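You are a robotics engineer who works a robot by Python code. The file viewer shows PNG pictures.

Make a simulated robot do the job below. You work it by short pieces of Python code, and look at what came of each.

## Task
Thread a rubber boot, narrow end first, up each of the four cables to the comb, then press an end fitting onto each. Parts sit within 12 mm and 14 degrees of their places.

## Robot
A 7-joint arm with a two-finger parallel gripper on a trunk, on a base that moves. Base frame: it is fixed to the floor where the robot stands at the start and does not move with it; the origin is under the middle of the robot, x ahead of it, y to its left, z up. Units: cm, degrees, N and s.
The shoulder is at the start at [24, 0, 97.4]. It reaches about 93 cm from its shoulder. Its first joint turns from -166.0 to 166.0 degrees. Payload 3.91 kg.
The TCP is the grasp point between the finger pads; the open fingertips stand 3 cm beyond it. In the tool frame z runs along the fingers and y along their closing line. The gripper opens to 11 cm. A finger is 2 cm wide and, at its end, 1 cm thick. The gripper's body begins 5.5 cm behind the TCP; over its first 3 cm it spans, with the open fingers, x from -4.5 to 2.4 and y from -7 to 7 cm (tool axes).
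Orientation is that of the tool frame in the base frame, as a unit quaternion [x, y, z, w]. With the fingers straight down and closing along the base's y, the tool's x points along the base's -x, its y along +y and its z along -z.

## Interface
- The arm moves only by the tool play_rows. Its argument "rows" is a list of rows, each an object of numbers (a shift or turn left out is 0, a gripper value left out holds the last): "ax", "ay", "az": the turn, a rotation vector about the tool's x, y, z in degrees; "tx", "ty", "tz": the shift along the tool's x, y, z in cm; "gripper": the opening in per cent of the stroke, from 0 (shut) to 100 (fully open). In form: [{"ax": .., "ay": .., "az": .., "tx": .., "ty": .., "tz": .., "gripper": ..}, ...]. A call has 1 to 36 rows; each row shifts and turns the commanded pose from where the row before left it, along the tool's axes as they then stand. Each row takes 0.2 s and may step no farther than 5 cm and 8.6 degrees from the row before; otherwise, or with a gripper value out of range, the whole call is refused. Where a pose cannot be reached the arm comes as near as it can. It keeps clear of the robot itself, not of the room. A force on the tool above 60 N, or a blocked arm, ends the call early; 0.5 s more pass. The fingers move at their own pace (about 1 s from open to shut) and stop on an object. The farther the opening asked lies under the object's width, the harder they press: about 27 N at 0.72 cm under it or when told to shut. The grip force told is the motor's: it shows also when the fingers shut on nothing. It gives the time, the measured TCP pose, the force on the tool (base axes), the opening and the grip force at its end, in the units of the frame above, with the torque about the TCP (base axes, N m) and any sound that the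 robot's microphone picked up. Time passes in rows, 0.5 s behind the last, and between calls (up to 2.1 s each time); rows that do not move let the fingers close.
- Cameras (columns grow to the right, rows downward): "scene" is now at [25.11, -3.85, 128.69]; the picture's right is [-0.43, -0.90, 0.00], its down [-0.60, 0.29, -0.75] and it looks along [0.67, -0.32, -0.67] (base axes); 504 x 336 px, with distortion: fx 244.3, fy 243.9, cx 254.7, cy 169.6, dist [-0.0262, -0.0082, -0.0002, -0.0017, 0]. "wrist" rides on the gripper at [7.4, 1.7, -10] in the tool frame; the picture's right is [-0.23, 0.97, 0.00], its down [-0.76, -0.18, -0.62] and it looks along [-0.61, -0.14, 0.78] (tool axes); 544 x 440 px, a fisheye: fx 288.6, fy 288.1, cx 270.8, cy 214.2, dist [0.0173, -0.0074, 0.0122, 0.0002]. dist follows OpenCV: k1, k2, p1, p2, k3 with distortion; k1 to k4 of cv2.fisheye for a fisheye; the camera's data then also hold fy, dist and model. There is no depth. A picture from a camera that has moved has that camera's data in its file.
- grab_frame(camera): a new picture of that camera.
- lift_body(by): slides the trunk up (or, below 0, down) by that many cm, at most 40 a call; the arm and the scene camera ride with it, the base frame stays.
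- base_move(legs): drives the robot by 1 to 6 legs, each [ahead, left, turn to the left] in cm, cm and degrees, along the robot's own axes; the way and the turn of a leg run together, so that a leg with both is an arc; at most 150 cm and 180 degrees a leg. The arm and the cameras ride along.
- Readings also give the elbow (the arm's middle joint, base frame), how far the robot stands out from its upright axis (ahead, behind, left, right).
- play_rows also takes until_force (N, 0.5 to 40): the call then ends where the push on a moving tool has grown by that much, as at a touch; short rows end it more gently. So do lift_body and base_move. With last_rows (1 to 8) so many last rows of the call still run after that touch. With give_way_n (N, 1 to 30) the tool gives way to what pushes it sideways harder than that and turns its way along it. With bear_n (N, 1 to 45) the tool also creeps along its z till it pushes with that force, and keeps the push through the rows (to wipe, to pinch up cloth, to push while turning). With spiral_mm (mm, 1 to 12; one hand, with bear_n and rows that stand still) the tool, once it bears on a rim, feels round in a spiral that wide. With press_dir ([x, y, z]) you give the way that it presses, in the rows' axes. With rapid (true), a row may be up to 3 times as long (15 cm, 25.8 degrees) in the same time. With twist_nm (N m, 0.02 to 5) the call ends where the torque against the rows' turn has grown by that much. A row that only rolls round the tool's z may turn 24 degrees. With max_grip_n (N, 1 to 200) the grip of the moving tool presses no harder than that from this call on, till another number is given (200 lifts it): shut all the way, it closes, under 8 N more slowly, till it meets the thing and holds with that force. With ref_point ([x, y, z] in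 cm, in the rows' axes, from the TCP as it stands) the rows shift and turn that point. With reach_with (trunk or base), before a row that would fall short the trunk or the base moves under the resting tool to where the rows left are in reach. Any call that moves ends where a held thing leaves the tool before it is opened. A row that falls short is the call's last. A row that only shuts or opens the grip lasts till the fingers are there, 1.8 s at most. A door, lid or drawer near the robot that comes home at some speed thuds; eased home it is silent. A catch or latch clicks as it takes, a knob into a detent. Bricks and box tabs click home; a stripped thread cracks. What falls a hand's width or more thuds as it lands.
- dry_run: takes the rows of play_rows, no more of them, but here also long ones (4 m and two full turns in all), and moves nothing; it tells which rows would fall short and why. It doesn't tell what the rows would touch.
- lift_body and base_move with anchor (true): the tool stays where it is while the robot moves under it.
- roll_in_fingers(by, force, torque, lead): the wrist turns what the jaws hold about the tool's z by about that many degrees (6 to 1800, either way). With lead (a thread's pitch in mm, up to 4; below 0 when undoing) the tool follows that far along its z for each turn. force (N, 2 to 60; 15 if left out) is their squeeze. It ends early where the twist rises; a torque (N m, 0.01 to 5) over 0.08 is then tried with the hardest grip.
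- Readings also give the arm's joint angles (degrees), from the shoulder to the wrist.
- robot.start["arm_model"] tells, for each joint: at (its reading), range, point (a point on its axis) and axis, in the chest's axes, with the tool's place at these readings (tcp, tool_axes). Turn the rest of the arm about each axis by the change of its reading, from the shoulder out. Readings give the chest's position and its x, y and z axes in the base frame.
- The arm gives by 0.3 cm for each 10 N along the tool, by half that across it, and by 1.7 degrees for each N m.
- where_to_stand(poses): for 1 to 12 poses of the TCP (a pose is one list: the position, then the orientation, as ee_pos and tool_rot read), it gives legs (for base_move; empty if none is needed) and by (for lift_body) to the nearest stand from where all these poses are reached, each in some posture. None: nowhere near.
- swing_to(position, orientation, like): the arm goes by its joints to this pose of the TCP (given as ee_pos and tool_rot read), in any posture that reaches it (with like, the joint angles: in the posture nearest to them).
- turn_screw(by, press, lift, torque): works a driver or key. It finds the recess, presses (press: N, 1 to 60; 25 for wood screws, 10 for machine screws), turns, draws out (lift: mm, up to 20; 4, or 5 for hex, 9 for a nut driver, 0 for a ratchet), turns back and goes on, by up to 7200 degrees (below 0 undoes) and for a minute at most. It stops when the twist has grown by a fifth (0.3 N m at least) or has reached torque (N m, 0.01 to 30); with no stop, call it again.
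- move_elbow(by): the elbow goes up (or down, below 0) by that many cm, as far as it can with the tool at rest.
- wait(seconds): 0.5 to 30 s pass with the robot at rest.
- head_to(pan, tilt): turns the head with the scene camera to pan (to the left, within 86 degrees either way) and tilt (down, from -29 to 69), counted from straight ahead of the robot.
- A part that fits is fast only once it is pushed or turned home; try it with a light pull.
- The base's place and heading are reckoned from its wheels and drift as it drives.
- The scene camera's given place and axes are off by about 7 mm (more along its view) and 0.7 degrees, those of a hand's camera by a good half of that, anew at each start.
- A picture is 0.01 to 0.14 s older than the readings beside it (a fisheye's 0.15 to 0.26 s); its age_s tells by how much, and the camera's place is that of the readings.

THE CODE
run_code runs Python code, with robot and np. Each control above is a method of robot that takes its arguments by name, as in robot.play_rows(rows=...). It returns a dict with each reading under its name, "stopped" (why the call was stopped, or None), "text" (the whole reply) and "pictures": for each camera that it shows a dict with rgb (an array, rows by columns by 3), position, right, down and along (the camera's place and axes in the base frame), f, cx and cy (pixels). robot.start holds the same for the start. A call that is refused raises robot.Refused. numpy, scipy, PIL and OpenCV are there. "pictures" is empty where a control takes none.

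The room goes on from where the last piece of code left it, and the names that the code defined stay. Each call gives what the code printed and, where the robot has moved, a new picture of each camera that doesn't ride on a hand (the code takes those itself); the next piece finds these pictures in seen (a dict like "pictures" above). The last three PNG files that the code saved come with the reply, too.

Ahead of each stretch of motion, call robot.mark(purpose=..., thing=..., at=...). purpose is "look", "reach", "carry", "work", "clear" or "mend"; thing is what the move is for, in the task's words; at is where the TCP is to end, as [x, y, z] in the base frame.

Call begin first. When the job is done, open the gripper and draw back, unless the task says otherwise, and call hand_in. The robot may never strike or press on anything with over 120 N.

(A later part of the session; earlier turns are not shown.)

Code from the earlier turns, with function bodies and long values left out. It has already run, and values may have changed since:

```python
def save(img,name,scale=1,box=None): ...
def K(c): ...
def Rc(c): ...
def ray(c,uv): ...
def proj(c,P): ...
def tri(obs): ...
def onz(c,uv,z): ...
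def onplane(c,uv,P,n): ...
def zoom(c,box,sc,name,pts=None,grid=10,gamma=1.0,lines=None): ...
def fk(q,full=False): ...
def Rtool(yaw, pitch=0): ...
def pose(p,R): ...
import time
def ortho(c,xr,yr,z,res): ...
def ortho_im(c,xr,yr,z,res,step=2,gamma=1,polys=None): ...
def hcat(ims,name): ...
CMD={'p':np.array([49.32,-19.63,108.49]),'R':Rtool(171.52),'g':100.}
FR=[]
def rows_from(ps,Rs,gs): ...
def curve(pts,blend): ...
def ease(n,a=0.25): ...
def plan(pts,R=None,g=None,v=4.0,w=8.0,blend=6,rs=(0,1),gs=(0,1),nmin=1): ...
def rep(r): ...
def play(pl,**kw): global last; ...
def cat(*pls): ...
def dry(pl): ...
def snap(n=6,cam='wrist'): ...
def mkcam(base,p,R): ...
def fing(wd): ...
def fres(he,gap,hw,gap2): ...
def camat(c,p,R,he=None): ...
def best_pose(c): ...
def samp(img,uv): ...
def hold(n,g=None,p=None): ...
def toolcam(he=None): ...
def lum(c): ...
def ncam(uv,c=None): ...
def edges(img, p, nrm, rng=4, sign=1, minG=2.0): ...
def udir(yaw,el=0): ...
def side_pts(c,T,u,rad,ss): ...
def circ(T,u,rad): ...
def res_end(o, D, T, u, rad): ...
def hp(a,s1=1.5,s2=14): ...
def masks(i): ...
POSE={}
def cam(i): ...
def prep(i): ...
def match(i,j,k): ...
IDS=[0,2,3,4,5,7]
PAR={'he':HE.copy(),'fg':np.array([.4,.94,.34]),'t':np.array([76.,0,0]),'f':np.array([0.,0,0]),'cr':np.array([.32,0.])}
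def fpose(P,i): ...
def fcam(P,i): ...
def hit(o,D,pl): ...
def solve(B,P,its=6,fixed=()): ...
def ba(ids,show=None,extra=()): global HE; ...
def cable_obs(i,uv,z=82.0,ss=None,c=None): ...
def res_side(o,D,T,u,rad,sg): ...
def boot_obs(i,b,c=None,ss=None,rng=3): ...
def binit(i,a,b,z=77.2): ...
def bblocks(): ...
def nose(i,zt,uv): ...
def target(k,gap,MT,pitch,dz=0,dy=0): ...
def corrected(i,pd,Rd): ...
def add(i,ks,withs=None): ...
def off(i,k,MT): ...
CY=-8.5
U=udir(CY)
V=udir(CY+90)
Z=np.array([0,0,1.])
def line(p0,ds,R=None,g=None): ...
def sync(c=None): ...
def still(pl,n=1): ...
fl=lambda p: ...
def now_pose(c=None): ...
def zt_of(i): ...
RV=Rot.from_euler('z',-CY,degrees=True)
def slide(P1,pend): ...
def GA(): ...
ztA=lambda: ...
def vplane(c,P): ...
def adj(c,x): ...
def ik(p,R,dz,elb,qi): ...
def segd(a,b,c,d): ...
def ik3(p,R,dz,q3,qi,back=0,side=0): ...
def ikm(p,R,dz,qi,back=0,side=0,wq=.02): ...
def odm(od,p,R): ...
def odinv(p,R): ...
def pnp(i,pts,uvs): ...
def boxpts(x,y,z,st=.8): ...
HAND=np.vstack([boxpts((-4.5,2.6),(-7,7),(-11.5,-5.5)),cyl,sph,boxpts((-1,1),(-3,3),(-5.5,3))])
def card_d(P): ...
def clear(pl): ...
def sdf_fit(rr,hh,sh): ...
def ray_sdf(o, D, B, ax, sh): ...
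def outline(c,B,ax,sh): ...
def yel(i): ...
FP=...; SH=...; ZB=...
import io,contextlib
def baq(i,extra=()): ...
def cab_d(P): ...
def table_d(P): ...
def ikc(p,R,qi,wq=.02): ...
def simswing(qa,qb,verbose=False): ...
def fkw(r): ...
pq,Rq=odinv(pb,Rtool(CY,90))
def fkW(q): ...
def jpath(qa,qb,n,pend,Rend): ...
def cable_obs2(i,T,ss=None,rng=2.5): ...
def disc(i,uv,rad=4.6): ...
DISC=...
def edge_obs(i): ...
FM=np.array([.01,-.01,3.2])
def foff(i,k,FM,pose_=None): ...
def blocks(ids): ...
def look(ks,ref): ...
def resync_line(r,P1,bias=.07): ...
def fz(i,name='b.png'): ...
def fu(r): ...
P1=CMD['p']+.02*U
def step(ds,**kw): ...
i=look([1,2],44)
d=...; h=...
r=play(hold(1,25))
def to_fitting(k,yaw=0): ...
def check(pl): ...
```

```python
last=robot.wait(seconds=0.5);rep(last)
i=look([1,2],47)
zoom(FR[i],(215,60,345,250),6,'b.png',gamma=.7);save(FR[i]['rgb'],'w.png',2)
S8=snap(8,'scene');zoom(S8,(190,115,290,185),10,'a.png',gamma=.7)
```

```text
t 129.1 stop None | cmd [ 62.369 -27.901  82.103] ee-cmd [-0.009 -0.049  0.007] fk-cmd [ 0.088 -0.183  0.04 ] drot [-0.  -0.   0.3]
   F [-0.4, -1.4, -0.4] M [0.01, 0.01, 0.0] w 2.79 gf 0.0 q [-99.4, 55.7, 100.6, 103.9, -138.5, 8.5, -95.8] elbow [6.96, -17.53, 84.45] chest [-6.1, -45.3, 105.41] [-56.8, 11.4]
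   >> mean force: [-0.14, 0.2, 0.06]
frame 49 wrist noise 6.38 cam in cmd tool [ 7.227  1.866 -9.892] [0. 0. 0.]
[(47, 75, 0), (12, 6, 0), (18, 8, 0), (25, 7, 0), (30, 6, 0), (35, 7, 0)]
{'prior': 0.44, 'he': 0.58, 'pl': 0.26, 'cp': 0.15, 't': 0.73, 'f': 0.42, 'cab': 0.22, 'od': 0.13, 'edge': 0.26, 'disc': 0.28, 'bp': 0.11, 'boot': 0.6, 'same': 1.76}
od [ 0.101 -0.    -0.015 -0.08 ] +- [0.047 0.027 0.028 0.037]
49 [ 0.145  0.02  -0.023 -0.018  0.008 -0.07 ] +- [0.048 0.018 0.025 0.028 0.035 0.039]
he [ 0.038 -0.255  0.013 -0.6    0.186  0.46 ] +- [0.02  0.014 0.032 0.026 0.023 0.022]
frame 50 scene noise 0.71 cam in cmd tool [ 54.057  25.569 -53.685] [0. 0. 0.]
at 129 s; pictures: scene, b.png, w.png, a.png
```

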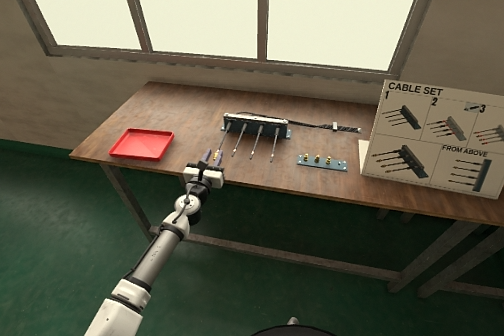

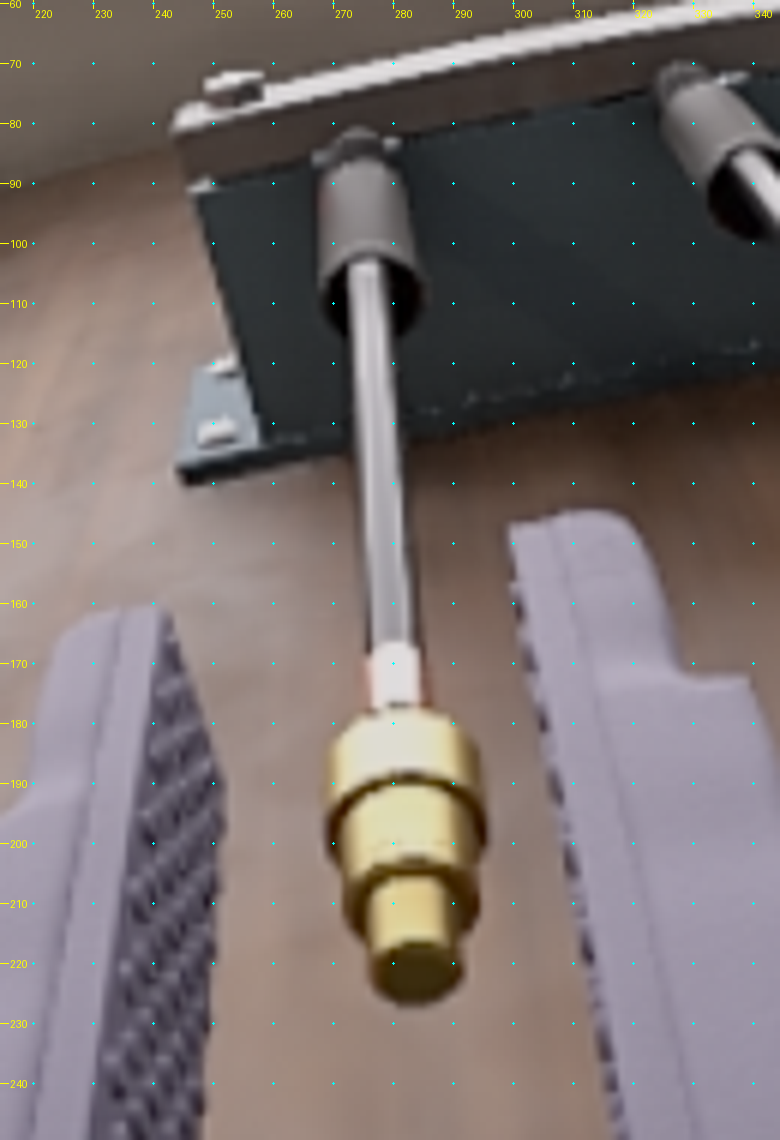

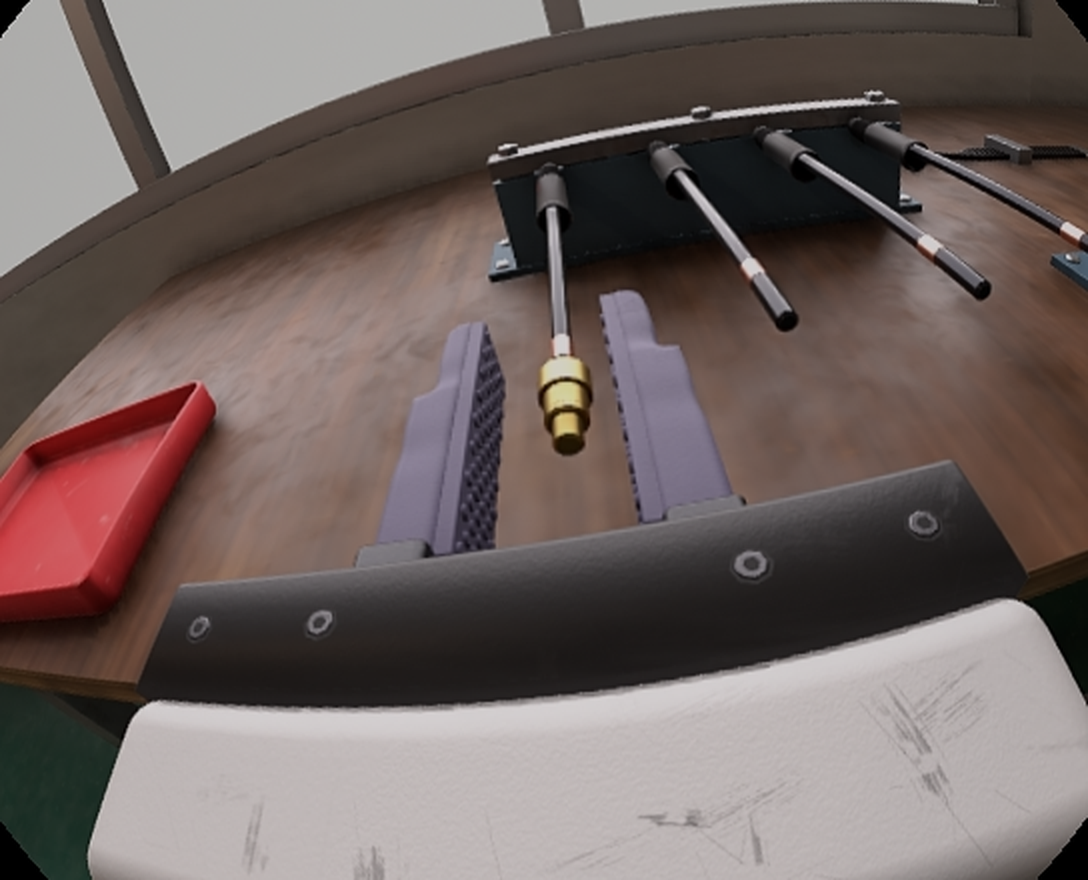

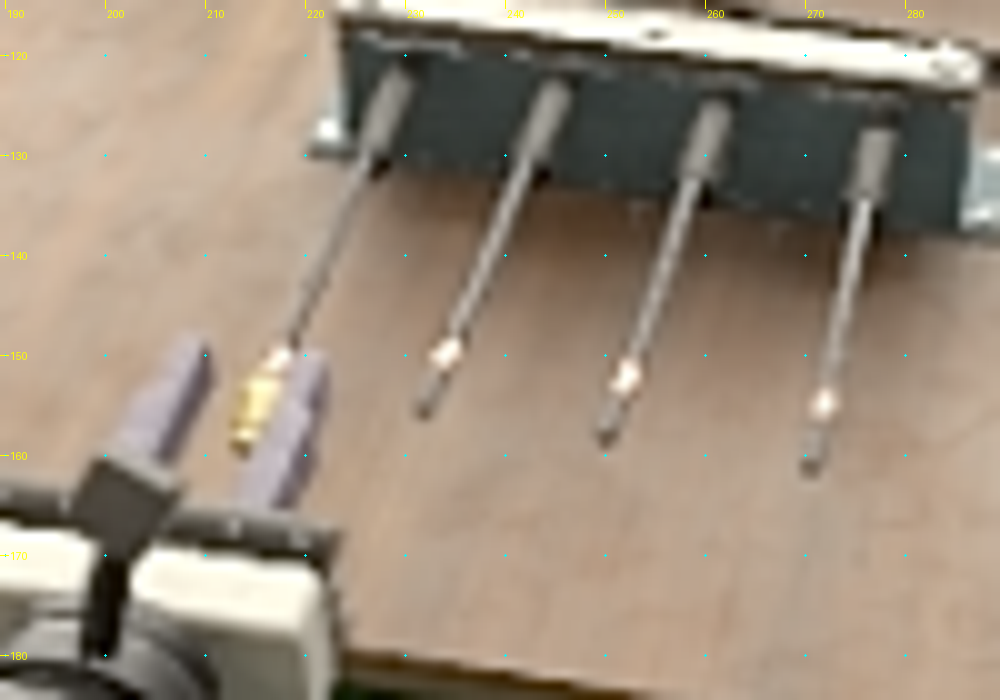

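```python
print('sag',onplane(cam(49),(283.3,221),PAR[('c',0)][:3]-1.0*U,U)-PAR[('c',4)][:3])
qn=np.array(last['joint angles'])
for yaw in(0,30):
    pl=to_fitting(2,yaw);q=qn.copy();q[5]=-1;q[4]=-110;q[6]=-120
    for j,(p,R) in enumerate(zip(pl[0],pl[1])):
        q,pts,e=ikc(p,R,q)
        if j%2: print(yaw,j,q.round(0),pts[3].round(0),round(e,2))
```

```text
sag [-0.969  0.334 -1.565]
0 1 [ -99.   66.  106.  107. -125.   15. -118.] [  7. -14.  90.] 0.0
0 3 [ -92.   93.  115.  117. -145.   29. -124.] [ 11. -11. 106.] 0.0
0 5 [ -72.  120.  128.  120. -167.   33. -136.] [ 21. -19. 122.] 0.0
0 7 [ -43.  138.  148.  116. -181.   20. -152.] [ 26. -34. 131.] 0.0
0 9 [ -14.  143.  171.  106. -170.   -3. -181.] [ 28. -45. 132.] 0.01
0 11 [ -17.  135.  156.   90. -148.  -32. -203.] [ 31. -45. 129.] 0.0
0 13 [ -14.  121.  141.   66. -142.  -63. -206.] [ 36. -46. 122.] 0.0
0 15 [ -10.  113.  140.   57. -140.  -68. -206.] [ 38. -49. 117.] 0.0
0 17 [  -9.  111.  141.   57. -140.  -66. -206.] [ 38. -49. 116.] 0.0
30 1 [ -99.   65.  106.  107. -125.   15. -118.] [  7. -15.  90.] 0.0
30 3 [ -93.   90.  114.  116. -145.   30. -123.] [ 10. -11. 104.] 0.0
30 5 [ -74.  116.  125.  121. -171.   40. -136.] [ 20. -18. 120.] 0.0
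30 7 [ -48.  135.  142.  119. -193.   30. -148.] [ 26. -31. 129.] 0.01
30 9 [  -5.  144.  182.  110. -193.    5. -180.] [ 28. -48. 133.] 0.01
30 11 [  -1.  140.  179.   96. -164.  -21. -217.] [ 29. -50. 131.] 0.01
30 13 [ -10.  129.  155.   76. -151.  -50. -230.] [ 34. -48. 126.] 0.0
30 15 [  -8.  116.  146.   58. -147.  -67. -233.] [ 37. -49. 119.] 0.0
30 17 [  -7.  113.  147.   57. -146.  -65. -234.] [ 38. -50. 117.] 0.0
at 129 s; pictures: none, as the robot has not moved
```

```python
def chain(*fs):
    keep=dict(CMD);out=[]
    for f in fs:
        pl=f();out.append(pl);CMD.update(p=pl[0][-1],R=pl[1][-1],g=pl[2][-1])
    CMD.update(keep);return cat(*out)
def thin(pl,n):
    idx=np.unique(np.linspace(0,len(pl[0])-1,n).round().astype(int));return tuple([x[j] for j in idx] for x in pl)
def dtxt(pl): return robot.dry_run(rows=rows_from(*pl))['text'].split('; another')[0][:170]
t0=time.time()
for k in(0,2):
  for yaw in(-20,-45,-70,-90):
    for rs in((0.0,.5),(.07,.9),(.45,1)):
        pg,Rg=odinv(np.r_[FP[k],83.3],Rtool(CY+yaw))
        pl=plan([CMD['p']+6*Z-3*U,pg+6*Z,pg],Rg,rs=rs,blend=4.5)
        print(k,yaw,rs,len(pl[0]),dtxt(thin(pl,36)))
print(time.time()-t0)
```

```text
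0 -20 (0.0, 0.5) 29 would fall short: row 7, 8, 9, 10, 11, 12, 13, 14, 15, 16, 17, 18, 19, 20, 21, 22, 23 (row 7: the arm would meet the robot's body; short by 0.7 cm and 3.0 degrees
0 -20 (0.07, 0.9) 18 would fall short: row 7, 8, 9, 10, 11, 12, 13, 14, 15 (row 7: the arm would meet the robot's body; short by 1.9 cm and 5.0 degrees
0 -20 (0.45, 1) 27 would fall short: row 15, 16, 17, 18, 19, 20, 21, 22, 23, 24, 25, 27 (row 15: joint 2, 5 at its end (1 is at the shoulder); short by 0.3 cm and 1.0 degrees
0 -45 (0.0, 0.5) 31 would fall short: row 8, 9, 10, 11, 12, 13, 14, 15, 16, 17, 18, 19, 20, 21, 22, 23, 24, 25 (row 8: the arm would meet the robot's body; short by 0.8 cm and 4.0 degrees
0 -45 (0.07, 0.9) 19 would fall short: row 8, 9, 10, 11, 12, 13, 14, 15 (row 8: the arm would meet the robot's body; short by 1.6 cm and 5.0 degrees
0 -45 (0.45, 1) 29 would fall short: row 17, 18, 19, 20, 21, 22, 23, 24, 25, 27 (row 17: joint 2, 5 at its end (1 is at the shoulder); short by 0.6 cm and 3.0 degrees
0 -70 (0.0, 0.5) 35 every row is in reach
0 -70 (0.07, 0.9) 21 would fall short: row 10, 11, 12 (row 10: joint 2, 5 at its end (1 is at the shoulder); short by 0.7 cm and 2.0 degrees
0 -70 (0.45, 1) 32 would fall short: row 20, 21, 22, 23, 24, 25, 26, 27 (row 20: joint 2, 5 at its end (1 is at the shoulder); short by 0.4 cm and 2.0 degrees
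0 -90 (0.0, 0.5) 38 every row is in reach
0 -90 (0.07, 0.9) 23 every row is in reach
0 -90 (0.45, 1) 35 would fall short: row 24, 25, 26, 27 (row 24: joint 2, 5 at its end (1 is at the shoulder); short by 1.4 cm and 7.0 degrees
2 -20 (0.0, 0.5) 29 would fall short: row 7, 8, 9, 10, 11, 12, 13, 14, 15, 16, 17, 18, 19, 20, 21, 22, 23, 24 (row 7: the arm would meet the robot's body; short by 1.1 cm and 4.0 degrees
2 -20 (0.07, 0.9) 18 would fall short: row 7, 8, 9, 10, 11, 12, 13, 14, 15 (row 7: joint 2, 5 at its end (1 is at the shoulder); short by 1.7 cm and 4.0 degrees
2 -20 (0.45, 1) 27 would fall short: row 14, 15, 16, 17, 18, 19, 20, 21, 22, 23, 24, 25, 27 (row 14: joint 5 at its end (1 is at the shoulder); short by 0.6 cm and 2.0 degrees
2 -45 (0.0, 0.5) 31 would fall short: row 8, 9, 10, 11, 12, 13, 14, 15, 16, 17, 18, 19, 20, 21, 22, 23, 24, 25 (row 8: the arm would meet the robot's body; short by 1.3 cm and 5.0 degrees
2 -45 (0.07, 0.9) 19 would fall short: row 8, 9, 10, 11, 12, 13, 14, 15, 16 (row 8: joint 2, 5 at its end (1 is at the shoulder); short by 1.5 cm and 4.0 degrees
2 -45 (0.45, 1) 29 would fall short: row 17, 18, 19, 20, 21, 22, 23, 24, 25, 27 (row 17: joint 2, 5 at its end (1 is at the shoulder); short by 2.3 cm and 8.0 degrees
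2 -70 (0.0, 0.5) 35 every row is in reach
2 -70 (0.07, 0.9) 21 would fall short: row 10, 11, 12, 13, 14, 15, 16, 17 (row 10: joint 2, 5 at its end (1 is at the shoulder); short by 2.0 cm and 5.0 degrees
2 -70 (0.45, 1) 32 would fall short: row 19, 20, 21, 22, 23, 24, 25, 26, 27, 30 (row 19: joint 2, 5 at its end (1 is at the shoulder); short by 0.7 cm and 3.0 degrees
2 -90 (0.0, 0.5) 38 every row is in reach
2 -90 (0.07, 0.9) 23 every row is in reach
2 -90 (0.45, 1) 35 would fall short: row 23, 24, 25, 26, 27, 28, 29 (row 23: joint 2, 5 at its end (1 is at the shoulder); short by 1.9 cm and 8.0 degrees
12.067997932434082
at 129 s; pictures: scene
```

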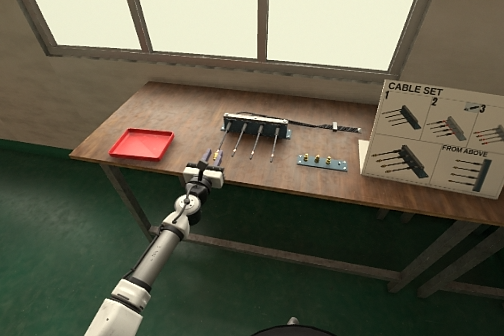

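```python
def to_fitting(k,yaw,rs=(.07,.9)):
    pg,Rg=odinv(np.r_[FP[k],83.3],Rtool(CY+yaw))
    return plan([CMD['p']+6*Z-3*U,pg+6*Z,pg],Rg,rs=rs,blend=4.5)
def to_cable(k,gap=2.0,rs=(.08,.85),Re=None):
    pe,_=odinv(PAR[('c',k)][:3]-(3.2+gap)*U,Rq)
    return plan([CMD['p']+9*Z,pe-3*U+4.5*Z,pe-2*U,pe],Rq if Re is None else Re,rs=rs,blend=5)
for k,kc in((0,1),(1,1),(1,2),(2,3),(0,3),(2,1)):
  for yaw in((-80,-90,-110) if k<2 else(-135,-160)):
        a=to_fitting(k,yaw)
        pl=chain(lambda:thin(a,16),lambda:hold(1,p=CMD['p']-3.5*Z),lambda:thin(to_cable(kc),17),lambda:hold(1,p=CMD['p']+4*U))
        print(k,kc,yaw,len(a[0]),'card',clear(pl).min(),dtxt(pl))
qA,_,_=ikc(CMD['p']-7*U+7*Z,Rq,qn);print(qA.round(0))
for k,yaw,z_ in((2,-20,90),(0,-30,90),(0,-50,95)):
    for qi in([37,84,-87,56,83,-89,-145.],[10,60,-30,60,20,-110,-150.],[-25,84,87,56,-83,-89,-150.]):
        qB,pts,e=ikc(np.r_[FP[k],z_],Rtool(CY+yaw),np.array(qi));print(k,yaw,qB.round(0));simswing(qA,qB)
```

```text
0 1 -80 22 card 7.5 would fall short: row 25, 26, 27, 28, 29 (row 25: joint 2, 7 at its end (1 is at the shoulder); short by 0.5 cm and 2.0 degrees
0 1 -90 23 card 8.2 would fall short: row 26 (row 26: joint 2, 7 at its end (1 is at the shoulder); short by 1.9 cm and 8.0 degrees
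0 1 -110 25 card 10.4 every row is in reach
1 1 -80 22 card 4.1 would fall short: row 25, 26, 27, 28, 29, 30, 31, 32 (row 25: joint 2, 7 at its end (1 is at the shoulder); short by 1.6 cm and 6.0 degrees
1 1 -90 23 card 5.1 would fall short: row 26, 27, 28, 29 (row 26: joint 2, 7 at its end (1 is at the shoulder); short by 3.3 cm and 12.0 degrees
1 1 -110 25 card 7.5 every row is in reach
1 2 -80 22 card 4.1 would fall short: row 25, 26, 27, 28, 29, 30, 31, 32, 33, 34, 35 (row 25: joint 2, 7 at its end (1 is at the shoulder); short by 2.0 cm and 8.0 degrees
1 2 -90 23 card 5.1 would fall short: row 26, 27, 28, 29, 30, 31, 32, 33, 34 (row 26: joint 2, 7 at its end (1 is at the shoulder); short by 4.0 cm and 16.0 degrees
1 2 -110 25 card 7.5 every row is in reach
2 3 -135 29 card 4.0 every row is in reach
2 3 -160 32 card 3.4 every row is in reach
0 3 -80 22 card 7.5 would fall short: row 25, 26, 27, 28, 29, 30, 31, 32, 33, 34, 35 (row 25: joint 2, 7 at its end (1 is at the shoulder); short by 1.7 cm and 8.0 degrees
0 3 -90 23 card 8.2 would fall short: row 26, 27, 28, 29, 30, 31, 32, 33, 34 (row 26: joint 2, 7 at its end (1 is at the shoulder); short by 3.3 cm and 16.0 degrees
0 3 -110 25 card 10.4 every row is in reach
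2 1 -135 29 card 4.0 every row is in reach
2 1 -160 32 card 3.4 every row is in reach
[-110.   70.  106.  120. -141.   14. -104.]
2 -20 [  36.   94.  -88.   56.   92.  -94. -140.]
   card,cab,table,forearm [ 3.9  8.2 10.9 27.3] off 62.2 sink 0.0
2 -20 [  28.   74.  -45.   56.   48. -114. -148.]
   card,cab,table,forearm [ 3.9  8.2 10.9 25.9] off 41.1 sink 0.0
2 -20 [ -20.   96.   93.   56.  -97.  -91. -196.]
   card,cab,table,forearm [ 3.9 -0.3  1.7 17.1] off 9.0 sink 7.7
0 -30 [  31.   94.  -88.   59.   92.  -94. -122.]
   card,cab,table,forearm [10.3  8.1 10.9 27.4] off 62.9 sink 0.0
0 -30 [  22.   73.  -45.   59.   48. -115. -130.]
   card,cab,table,forearm [10.3  8.2 10.9 25.1] off 40.2 sink 0.0
0 -30 [ -28.   95.   90.   59.  -94.  -92. -181.]
   card,cab,table,forearm [10.3 -0.3  2.8 18.1] off 7.8 sink 6.9
0 -50 [  30.   99.  -89.   56.   97.  -96. -103.]
   card,cab,table,forearm [10.6  8.2 12.1 27.5] off 64.3 sink 0.0
0 -50 [  21.   77.  -43.   56.   49. -118. -111.]
   card,cab,table,forearm [10.6  8.2 12.1 26.6] off 38.6 sink 0.0
0 -50 [ -27.  100.   90.   56.  -98.  -95. -160.]
   card,cab,table,forearm [10.6 -0.3  4.9 18.9] off 9.5 sink 5.4
at 129 s; pictures: scene
```

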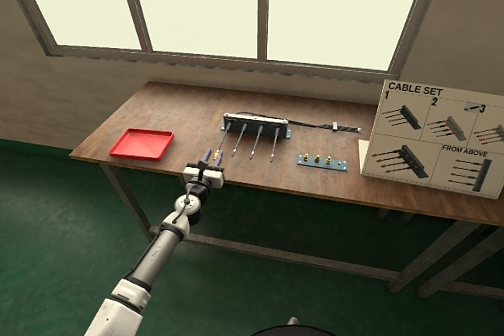

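```python
pl=to_fitting(1,-110);check(pl);t_=dtxt(pl);print(t_);assert t_.startswith('every')
robot.mark(purpose='reach',thing='end fitting',at=fl(np.r_[FP[1],79.8]))
r=play(still(pl,2))
def lookdown(withs=(35,36,37,38,30,33)):
    c=snap(16);i=len(FR)-1;PAR[i]=np.r_[PAR['od'][:3],0,0,PAR['od'][3]];POSE[i]=fpose(PAR,i);add(i,[],list(withs));baq(i);add(i,[],list(withs));baq(i);return i
i=lookdown();save(FR[i]['rgb'],'w.png',2)
p,R=POSE[i];print(R.T@(np.r_[FP[1],ZB]-p))
zoom(FR[i],(215,50,335,215),6,'a.png',pts=np.vstack([outline(cam(i),np.r_[FP[k],ZB],Z,SH)[0][::3] for k in(1,2)]),gamma=.7)
```

```text
25 card 8.9 cab [-0.2 -0.2  0.8  2.2  3.8  4.1  4.1  3.8  3.1  3.4  3.7  2.7  2.6  3.4  4.7  6.1  7.6  9.1 10.7 11.9 12.4 12.  11.2 10.6 10.4] table 3.4
every row is in reach
t 134.6 stop None | cmd [ 68.134 -62.483  83.315] ee-cmd [0.236 0.073 0.115] fk-cmd [ 0.24  -0.062  0.17 ] drot [-0.22  0.14  0.17]
   F [0.0, 0.5, -0.3] M [0.03, -0.01, 0.01] w 2.79 gf 0.2 q [-21.0, 102.1, 115.7, 57.7, -114.8, -75.6, -101.3] elbow [38.85, -42.64, 111.31] chest [-6.11, -45.3, 105.38] [-56.8, 11.4]
   >> mean force: [-0.25, 0.15, -0.23]
   >> joints allow a turn about the tool's z of: [270.0, -80.0]
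frame 51 wrist noise 4.04 cam in cmd tool [  7.387   1.408 -10.095] [0. 0. 0.]
[(35, 66, 0), (36, 69, 12), (37, 78, 0), (38, 74, 0), (30, 52, 10), (33, 18, 0)]
{'prior': 0.53, 'he': 0.61, 'pl': 0.23, 'cp': 0.14, 't': 0.74, 'f': 0.42, 'cab': 0.22, 'od': 0.11, 'edge': 0.26, 'disc': 0.28, 'bp': 0.13, 'boot': 0.61, 'same': 1.84}
od [ 0.075  0.006 -0.032 -0.077] +- [0.042 0.026 0.026 0.034]
51 [ 0.018  0.027 -0.115  0.126 -0.046 -0.085] +- [0.036 0.033 0.016 0.029 0.037 0.018]
he [ 0.035 -0.254  0.036 -0.614  0.194  0.464] +- [0.019 0.013 0.03  0.024 0.022 0.022]
[(35, 67, 0), (36, 68, 12), (37, 78, 0), (38, 74, 0), (30, 52, 10), (33, 20, 0)]
{'prior': 0.53, 'he': 0.62, 'pl': 0.22, 'cp': 0.14, 't': 0.74, 'f': 0.42, 'cab': 0.22, 'od': 0.11, 'edge': 0.26, 'disc': 0.28, 'bp': 0.13, 'boot': 0.61, 'same': 1.85}
od [ 0.075  0.006 -0.032 -0.076] +- [0.042 0.026 0.026 0.034]
51 [ 0.017  0.027 -0.115  0.127 -0.048 -0.084] +- [0.036 0.033 0.016 0.029 0.037 0.018]
he [ 0.035 -0.254  0.037 -0.614  0.195  0.464] +- [0.019 0.013 0.03  0.024 0.022 0.022]
[0.062 0.159 6.669]
at 135 s; pictures: scene, w.png, a.png
```

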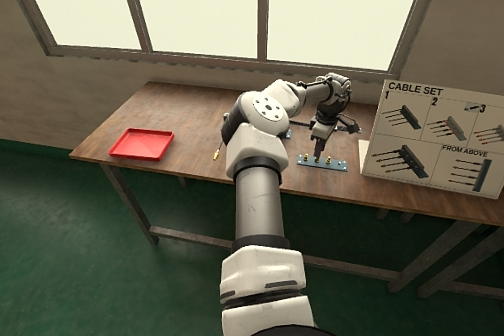

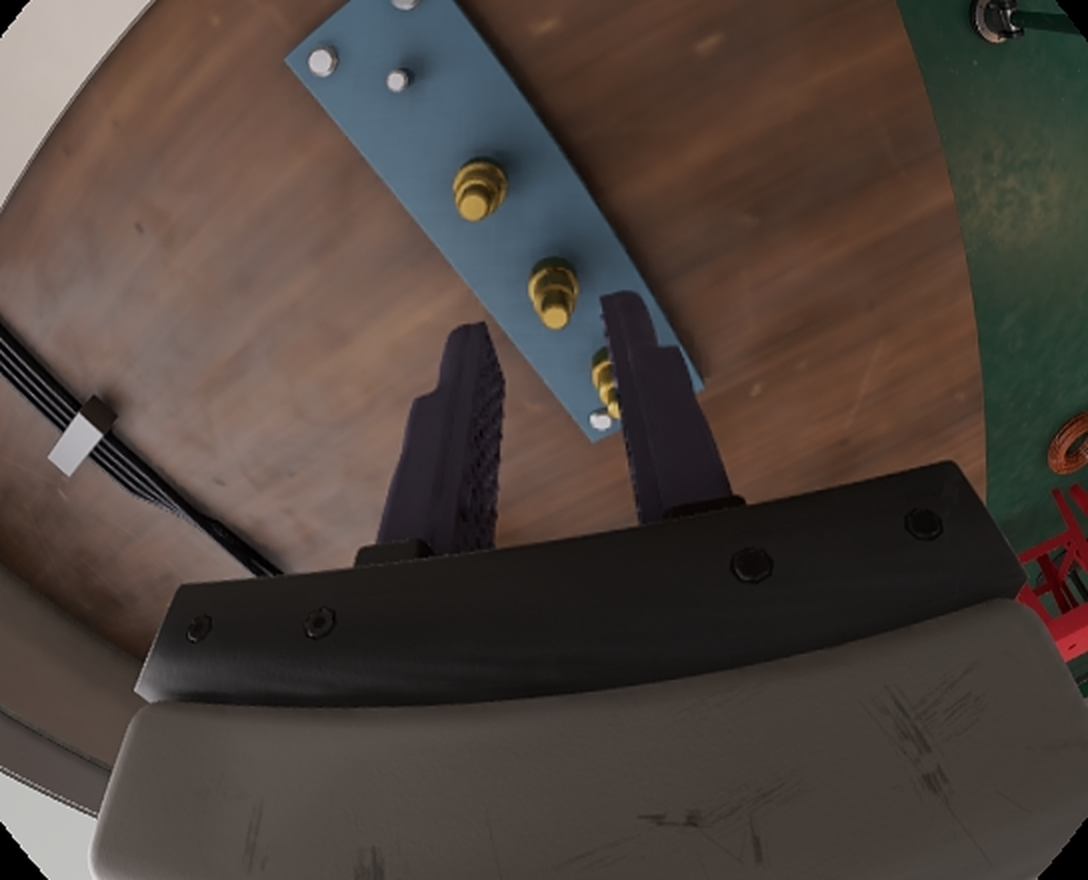

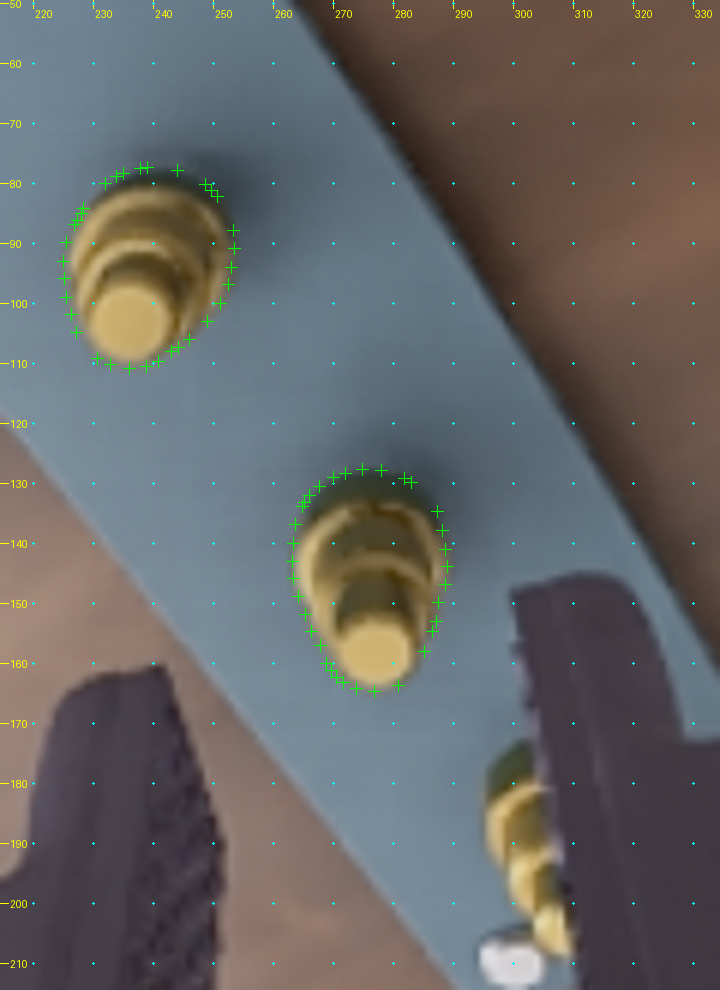

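```python
def pick(i,k,z=79.8):
    p,R=POSE[i];G=np.r_[FP[k],z];Gc=CMD['p']+(G-p)*[.85,.85,1]
    r=play(plan([Gc+2.3*Z,Gc],v=.5,blend=.5),until_force=4)
    assert not r['stopped'] and abs(r['force'][2])<2.5
    r=play(hold(4,0))
    j=lookdown((35,36,37,38,i));p,R=POSE[j];FM=R.T@(np.r_[FP[k],ZB]-p);print('FM',FM,R.T@Z)
    zoom(FR[j],(225,130,325,230),9,'a.png',gamma=.7,pts=outline(toolcam(),FM,-Z,SH)[0][::3]);return j,FM
j,FM=pick(51,1)
pl=to_cable(1);check(pl);print(dtxt(chain(lambda:pl,lambda:hold(1,p=CMD['p']+4*U))))
```

```text
t 136.7 stop None | cmd [ 67.989 -62.472  79.783] ee-cmd [-0.089 -0.068 -0.263] fk-cmd [-0.079  0.049 -0.079] drot [-0.22  0.14  0.17]
   F [0.3, -0.1, -0.9] M [0.03, 0.01, -0.01] w 2.79 gf 0.0 q [-21.0, 99.7, 117.8, 58.7, -113.9, -72.2, -102.0] elbow [39.5, -42.33, 110.08] chest [-6.1, -45.3, 105.4] [-56.8, 11.4]
   >> joints allow a turn about the tool's z of: [270.0, -80.0]
t 138.1 stop None | cmd [ 67.989 -62.472  79.783] ee-cmd [ 0.121 -0.038 -0.073] fk-cmd [ 0.097 -0.017 -0.079] drot [-0.2  -0.12  0.17]
   F [1.2, 0.1, 0.3] M [0.02, -0.07, 0.02] w 1.34 gf 27.3 q [-20.8, 99.6, 117.8, 58.3, -113.8, -72.1, -101.8] elbow [38.94, -42.66, 109.74] chest [-6.09, -45.3, 105.4] [-56.8, 11.4]
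   >> mean force: [1.62, -0.65, -0.06]
   >> joints allow a turn about the tool's z of: [270.0, -80.0]
frame 52 wrist noise 3.93 cam in cmd tool [ 7.353  1.511 -9.827] [0. 0. 0.]
[(35, 54, 0), (36, 54, 4), (37, 65, 0), (38, 65, 0), (51, 136, 7)]
{'prior': 0.52, 'he': 0.63, 'pl': 0.33, 'cp': 0.14, 't': 0.75, 'f': 0.42, 'cab': 0.22, 'od': 0.1, 'edge': 0.26, 'disc': 0.28, 'bp': 0.13, 'boot': 0.61, 'same': 1.89}
od [ 0.062  0.013 -0.033 -0.068] +- [0.04  0.026 0.025 0.032]
52 [ 0.016  0.056 -0.029  0.039  0.006 -0.034] +- [0.036 0.031 0.016 0.027 0.034 0.018]
he [ 0.029 -0.252  0.045 -0.611  0.2    0.464] +- [0.018 0.012 0.029 0.022 0.021 0.021]
[(35, 55, 0), (36, 54, 4), (37, 64, 0), (38, 65, 0), (51, 135, 7)]
{'prior': 0.52, 'he': 0.63, 'pl': 0.33, 'cp': 0.13, 't': 0.75, 'f': 0.42, 'cab': 0.22, 'od': 0.1, 'edge': 0.26, 'disc': 0.28, 'bp': 0.13, 'boot': 0.61, 'same': 1.89}
od [ 0.062  0.013 -0.033 -0.068] +- [0.04  0.026 0.025 0.032]
52 [ 0.016  0.056 -0.029  0.039  0.006 -0.034] +- [0.036 0.031 0.016 0.027 0.034 0.018]
he [ 0.029 -0.252  0.045 -0.611  0.2    0.464] +- [0.018 0.012 0.029 0.022 0.021 0.021]
FM [-0.01  -0.081  2.989] [ 0.002 -0.004 -1.   ]
27 card 7.7 cab [ 8.7  9.   9.5 10.2 10.8 11.3 11.1 10.1  8.9  7.9  7.   5.6  4.4  3.4  2.7  2.3  2.8  3.6  3.9  4.6  5.1  5.   4.4  3.8  3.   2.4  2. ] table 1.1
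every row is in reach
at 138 s; pictures: scene, a.png
```

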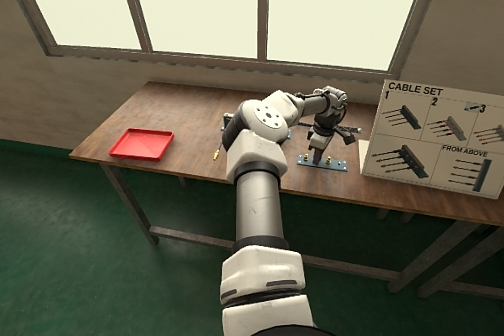

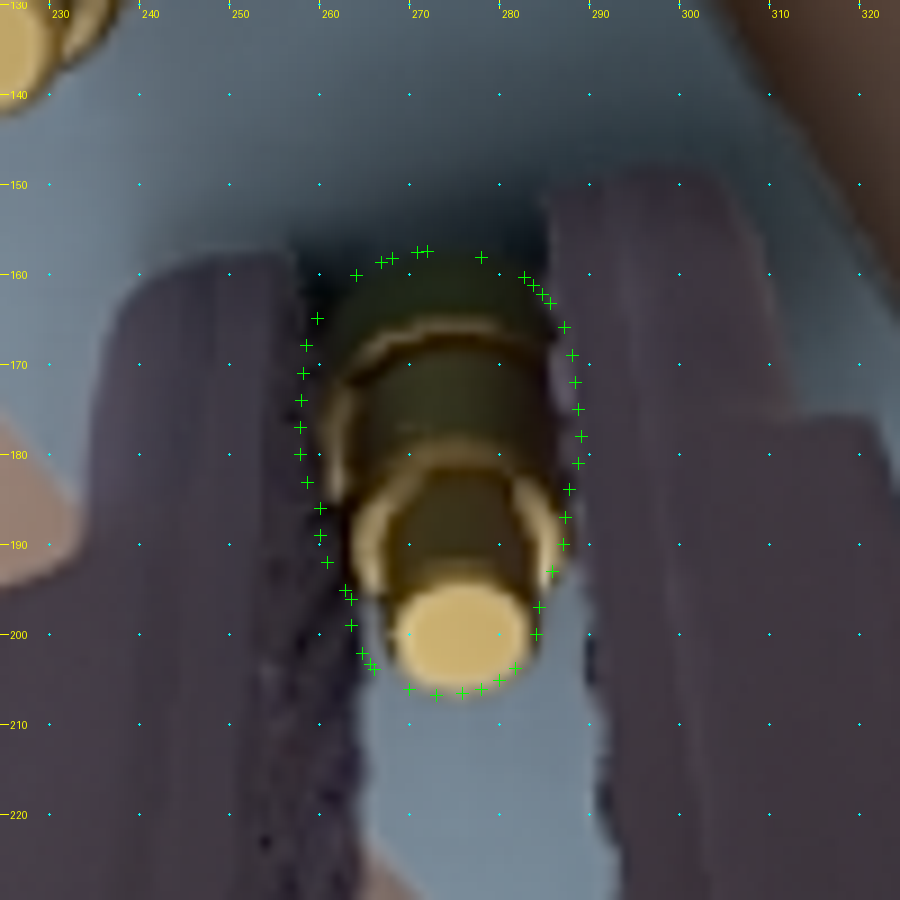

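```python
FM[1]=-.02
def to_cable(k,FM,gap=1.9,rs=(.08,.85)):
    pe,_=odinv(PAR[('c',k)][:3]-gap*U-Rq@FM,Rq)
    return plan([CMD['p']+10*Z,pe-4*U+5.5*Z,pe-2*U,pe],Rq,rs=rs,blend=5)
pl=to_cable(1,FM);check(pl);t_=dtxt(chain(lambda:pl,lambda:hold(1,p=CMD['p']+4*U)));print(t_);assert t_.startswith('every')
robot.mark(purpose='carry',thing='end fitting',at=fl(pl[0][-1]))
r=play(still(pl,2))
i=look([1,2,3],41);o=off(i,1,FM);print('off',o)
print([(b[0],b[2](PAR).round(1)) for b in blocks(IDS) if i in b[1] and b[0][0] in('disc','prior')])
save(FR[i]['rgb'],'w.png',2);zoom(FR[i],(225,115,325,215),9,'b.png',gamma=.7,pts=np.vstack([outline(toolcam(),FM,-Z,SH)[0][::4],DISC[(i,1)]]))
```

```text
27 card 7.7 cab [ 8.7  9.   9.5 10.3 11.  11.7 11.9 11.1  9.9  8.9  7.8  6.4  5.2  4.3  3.6  3.4  4.   4.7  5.2  5.8  6.1  5.4  4.3  3.6  2.7  2.1  1.7] table 1.1
every row is in reach
t 144.3 stop None | cmd [ 58.452 -33.423  82.036] ee-cmd [-0.022  0.043 -0.056] fk-cmd [ 0.011  0.08  -0.001] drot [0.01 0.08 0.31]
   F [-0.5, -0.4, -0.4] M [-0.01, 0.03, 0.01] w 1.34 gf 27.4 q [-115.3, 15.1, 90.4, 114.8, -54.4, -29.4, -145.8] elbow [4.65, -36.94, 70.14] chest [-6.1, -45.3, 105.45] [-56.8, 11.4]
   >> mean force: [0.15, 0.28, -0.24]
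   >> joints allow a turn about the tool's z of: [360.0, -30.0]
frame 53 wrist noise 4.38 cam in cmd tool [  7.264   1.734 -10.037] [0. 0. 0.]
[(41, 34, 0), (12, 5, 0), (18, 11, 0), (25, 13, 0), (30, 15, 0), (35, 7, 0)]
{'prior': 0.53, 'he': 0.61, 'pl': 0.34, 'cp': 0.15, 't': 0.75, 'f': 0.42, 'cab': 0.22, 'od': 0.1, 'edge': 0.28, 'disc': 0.33, 'bp': 0.13, 'boot': 0.61, 'same': 1.89}
od [ 0.065  0.003 -0.032 -0.073] +- [0.04  0.025 0.024 0.031]
53 [ 0.125 -0.088 -0.03  -0.014 -0.035 -0.155] +- [0.042 0.018 0.023 0.028 0.043 0.037]
he [ 0.029 -0.252  0.045 -0.61   0.203  0.463] +- [0.018 0.012 0.028 0.022 0.02  0.021]
off [1.866 0.039 0.057]
[(('prior', 53), array([ 0.6, -1.6,  0. , -0.2, -0.4, -1. ])), (('disc', 53, 1), array([-0.4, -0.7])), (('disc', 53, 2), array([-1.2, -0.4])), (('disc', 53, 3), array([-0.3, -0.2]))]
at 144 s; pictures: scene, w.png, b.png
```

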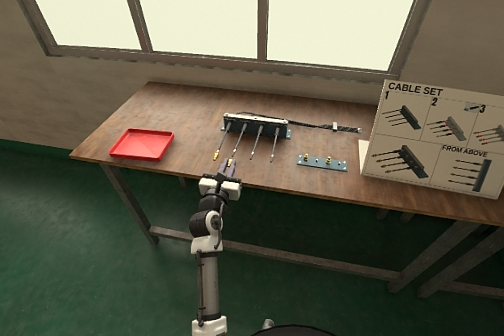

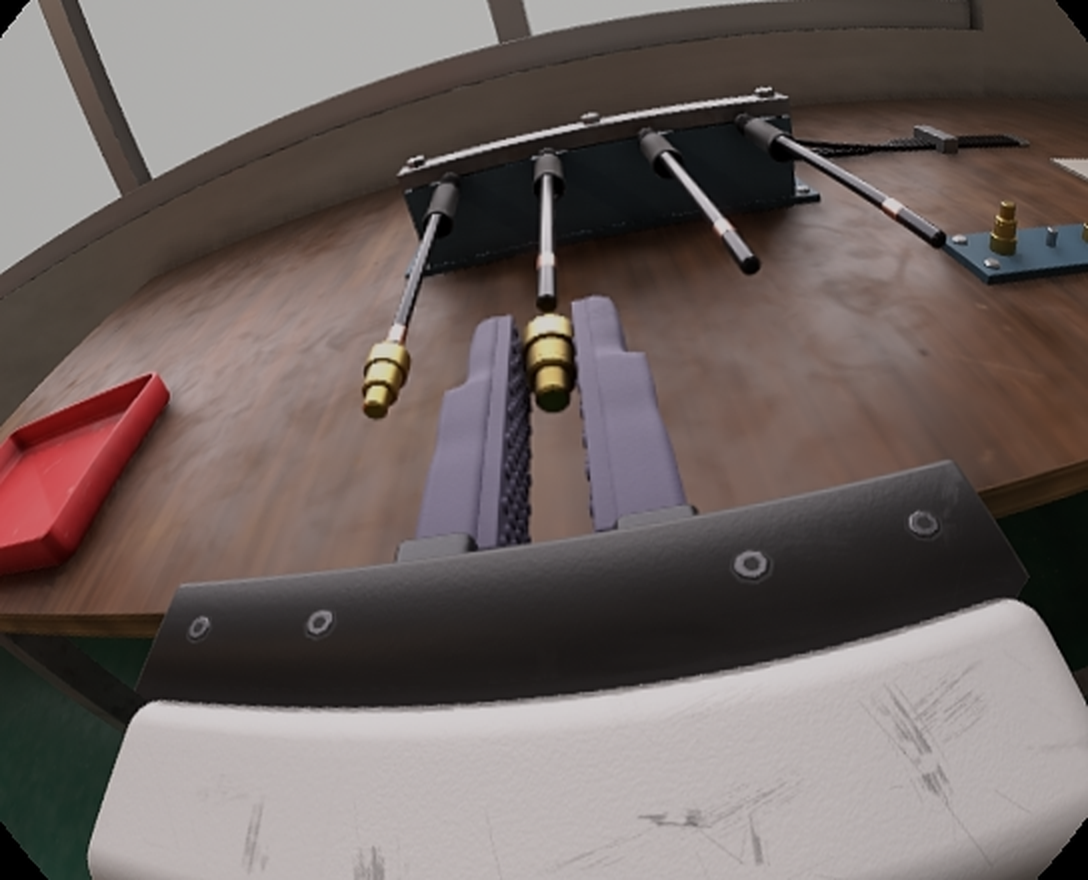

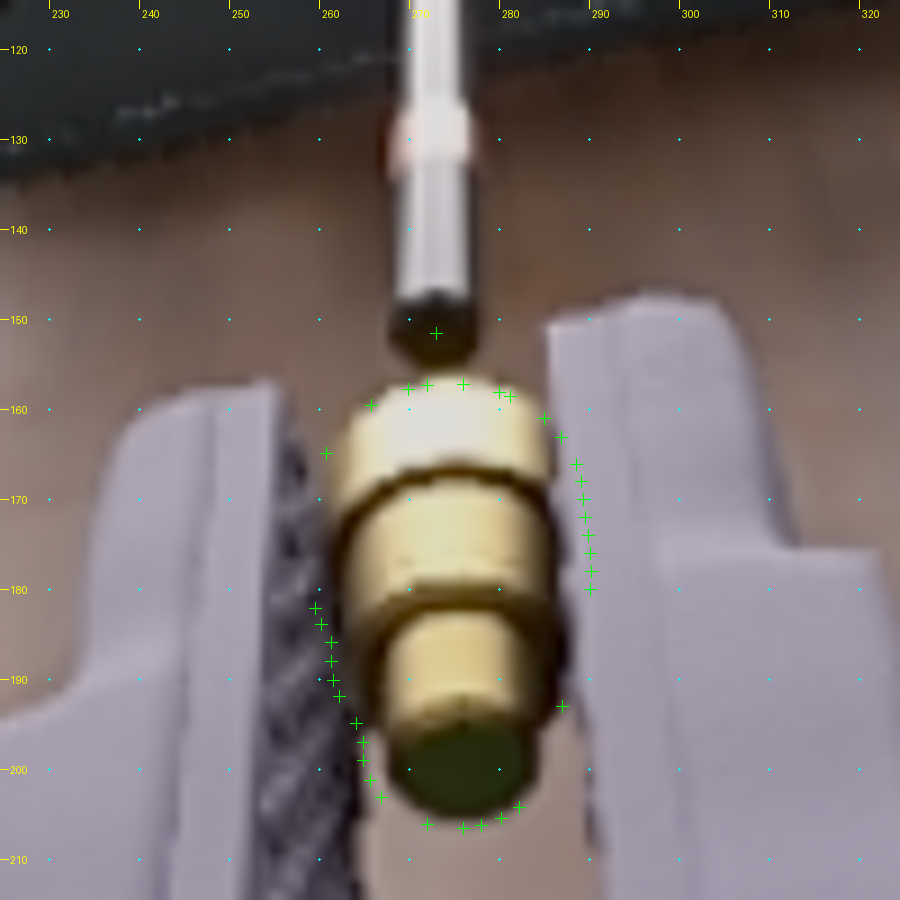

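```python
def press(i,k,FM,ks):
    global P1
    o=off(i,k,FM);P1=CMD['p']+.8*o[1]*V+.8*o[2]*Z+o[0]*U
    robot.mark(purpose='work',thing='end fitting',at=fl(P1+1.55*U))
    step([-1.4,-.8,-.35,-.35,-.35])
    j=look(ks,i);o=off(j,k,FM);print('off',o);fz(j,'a.png')
    if np.hypot(o[1],o[2])>.16: return j
    P1=CMD['p']+.7*o[1]*V+.7*o[2]*Z+o[0]*U
    return home(j,k,FM,ks)
def home(j,k,FM,ks):
    r,h=step([-.2,0,.2,.45,.7,.95,1.2],until_force=4)
    if not r['stopped']: r,h=step([1.35,1.5,1.62,1.74,1.82,1.82,1.82])
    j=look(ks,j);print('off',off(j,k,FM));fz(j);return j
i=press(53,1,FM,[2,3])
```

```text
cmd -0.35 fk -0.37 F [ 0.3  0.3 -0.1] now [-0.3 -0.1 -0.5] M [-0.03, 0.02, -0.02] [] None
frame 54 wrist noise 5.41 cam in cmd tool [  7.228   1.607 -10.09 ] [0. 0. 0.]
[(53, 64, 0), (12, 10, 0), (18, 11, 0), (25, 11, 0), (30, 15, 0), (35, 8, 0)]
{'prior': 0.54, 'he': 0.62, 'pl': 0.36, 'cp': 0.15, 't': 0.75, 'f': 0.42, 'cab': 0.22, 'od': 0.11, 'edge': 0.29, 'disc': 0.36, 'bp': 0.13, 'boot': 0.6, 'same': 1.9}
od [ 0.066 -0.005 -0.03  -0.078] +- [0.04  0.024 0.024 0.031]
54 [ 0.119 -0.081 -0.011  0.016 -0.033 -0.124] +- [0.042 0.018 0.023 0.025 0.04  0.035]
he [ 0.028 -0.251  0.047 -0.61   0.204  0.465] +- [0.018 0.012 0.028 0.022 0.02  0.02 ]
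off [ 0.372 -0.078  0.058]
cmd 1.20 fk 1.25 F [-0.2 -0.7  0.6] now [-0.2 -0.7  0.6] M [-0.01, 0.02, -0.02] [] None
cmd 1.82 fk 1.58 F [-6.3 -0.3 -0.3] now [-5.4 -0.9 -0.3] M [0.02, 0.03, -0.2] ['heard: snap'] None
frame 55 wrist noise 5.99 cam in cmd tool [  7.397   1.841 -10.227] [0. 0. 0.]
[(54, 62, 0), (12, 15, 0), (18, 12, 0), (25, 7, 0), (30, 14, 0), (35, 8, 0)]
{'prior': 0.52, 'he': 0.62, 'pl': 0.36, 'cp': 0.18, 't': 0.75, 'f': 0.42, 'cab': 0.22, 'od': 0.1, 'edge': 0.27, 'disc': 0.39, 'bp': 0.13, 'boot': 0.6, 'same': 1.88}
od [ 0.066 -0.005 -0.032 -0.073] +- [0.04  0.024 0.024 0.031]
55 [ 0.08  -0.025 -0.052 -0.023 -0.008 -0.056] +- [0.041 0.018 0.023 0.024 0.038 0.034]
he [ 0.029 -0.251  0.047 -0.611  0.203  0.464] +- [0.018 0.012 0.028 0.022 0.02  0.02 ]
off [-1.556  0.139 -0.067]
at 149 s; pictures: scene, a.png, b.png
```

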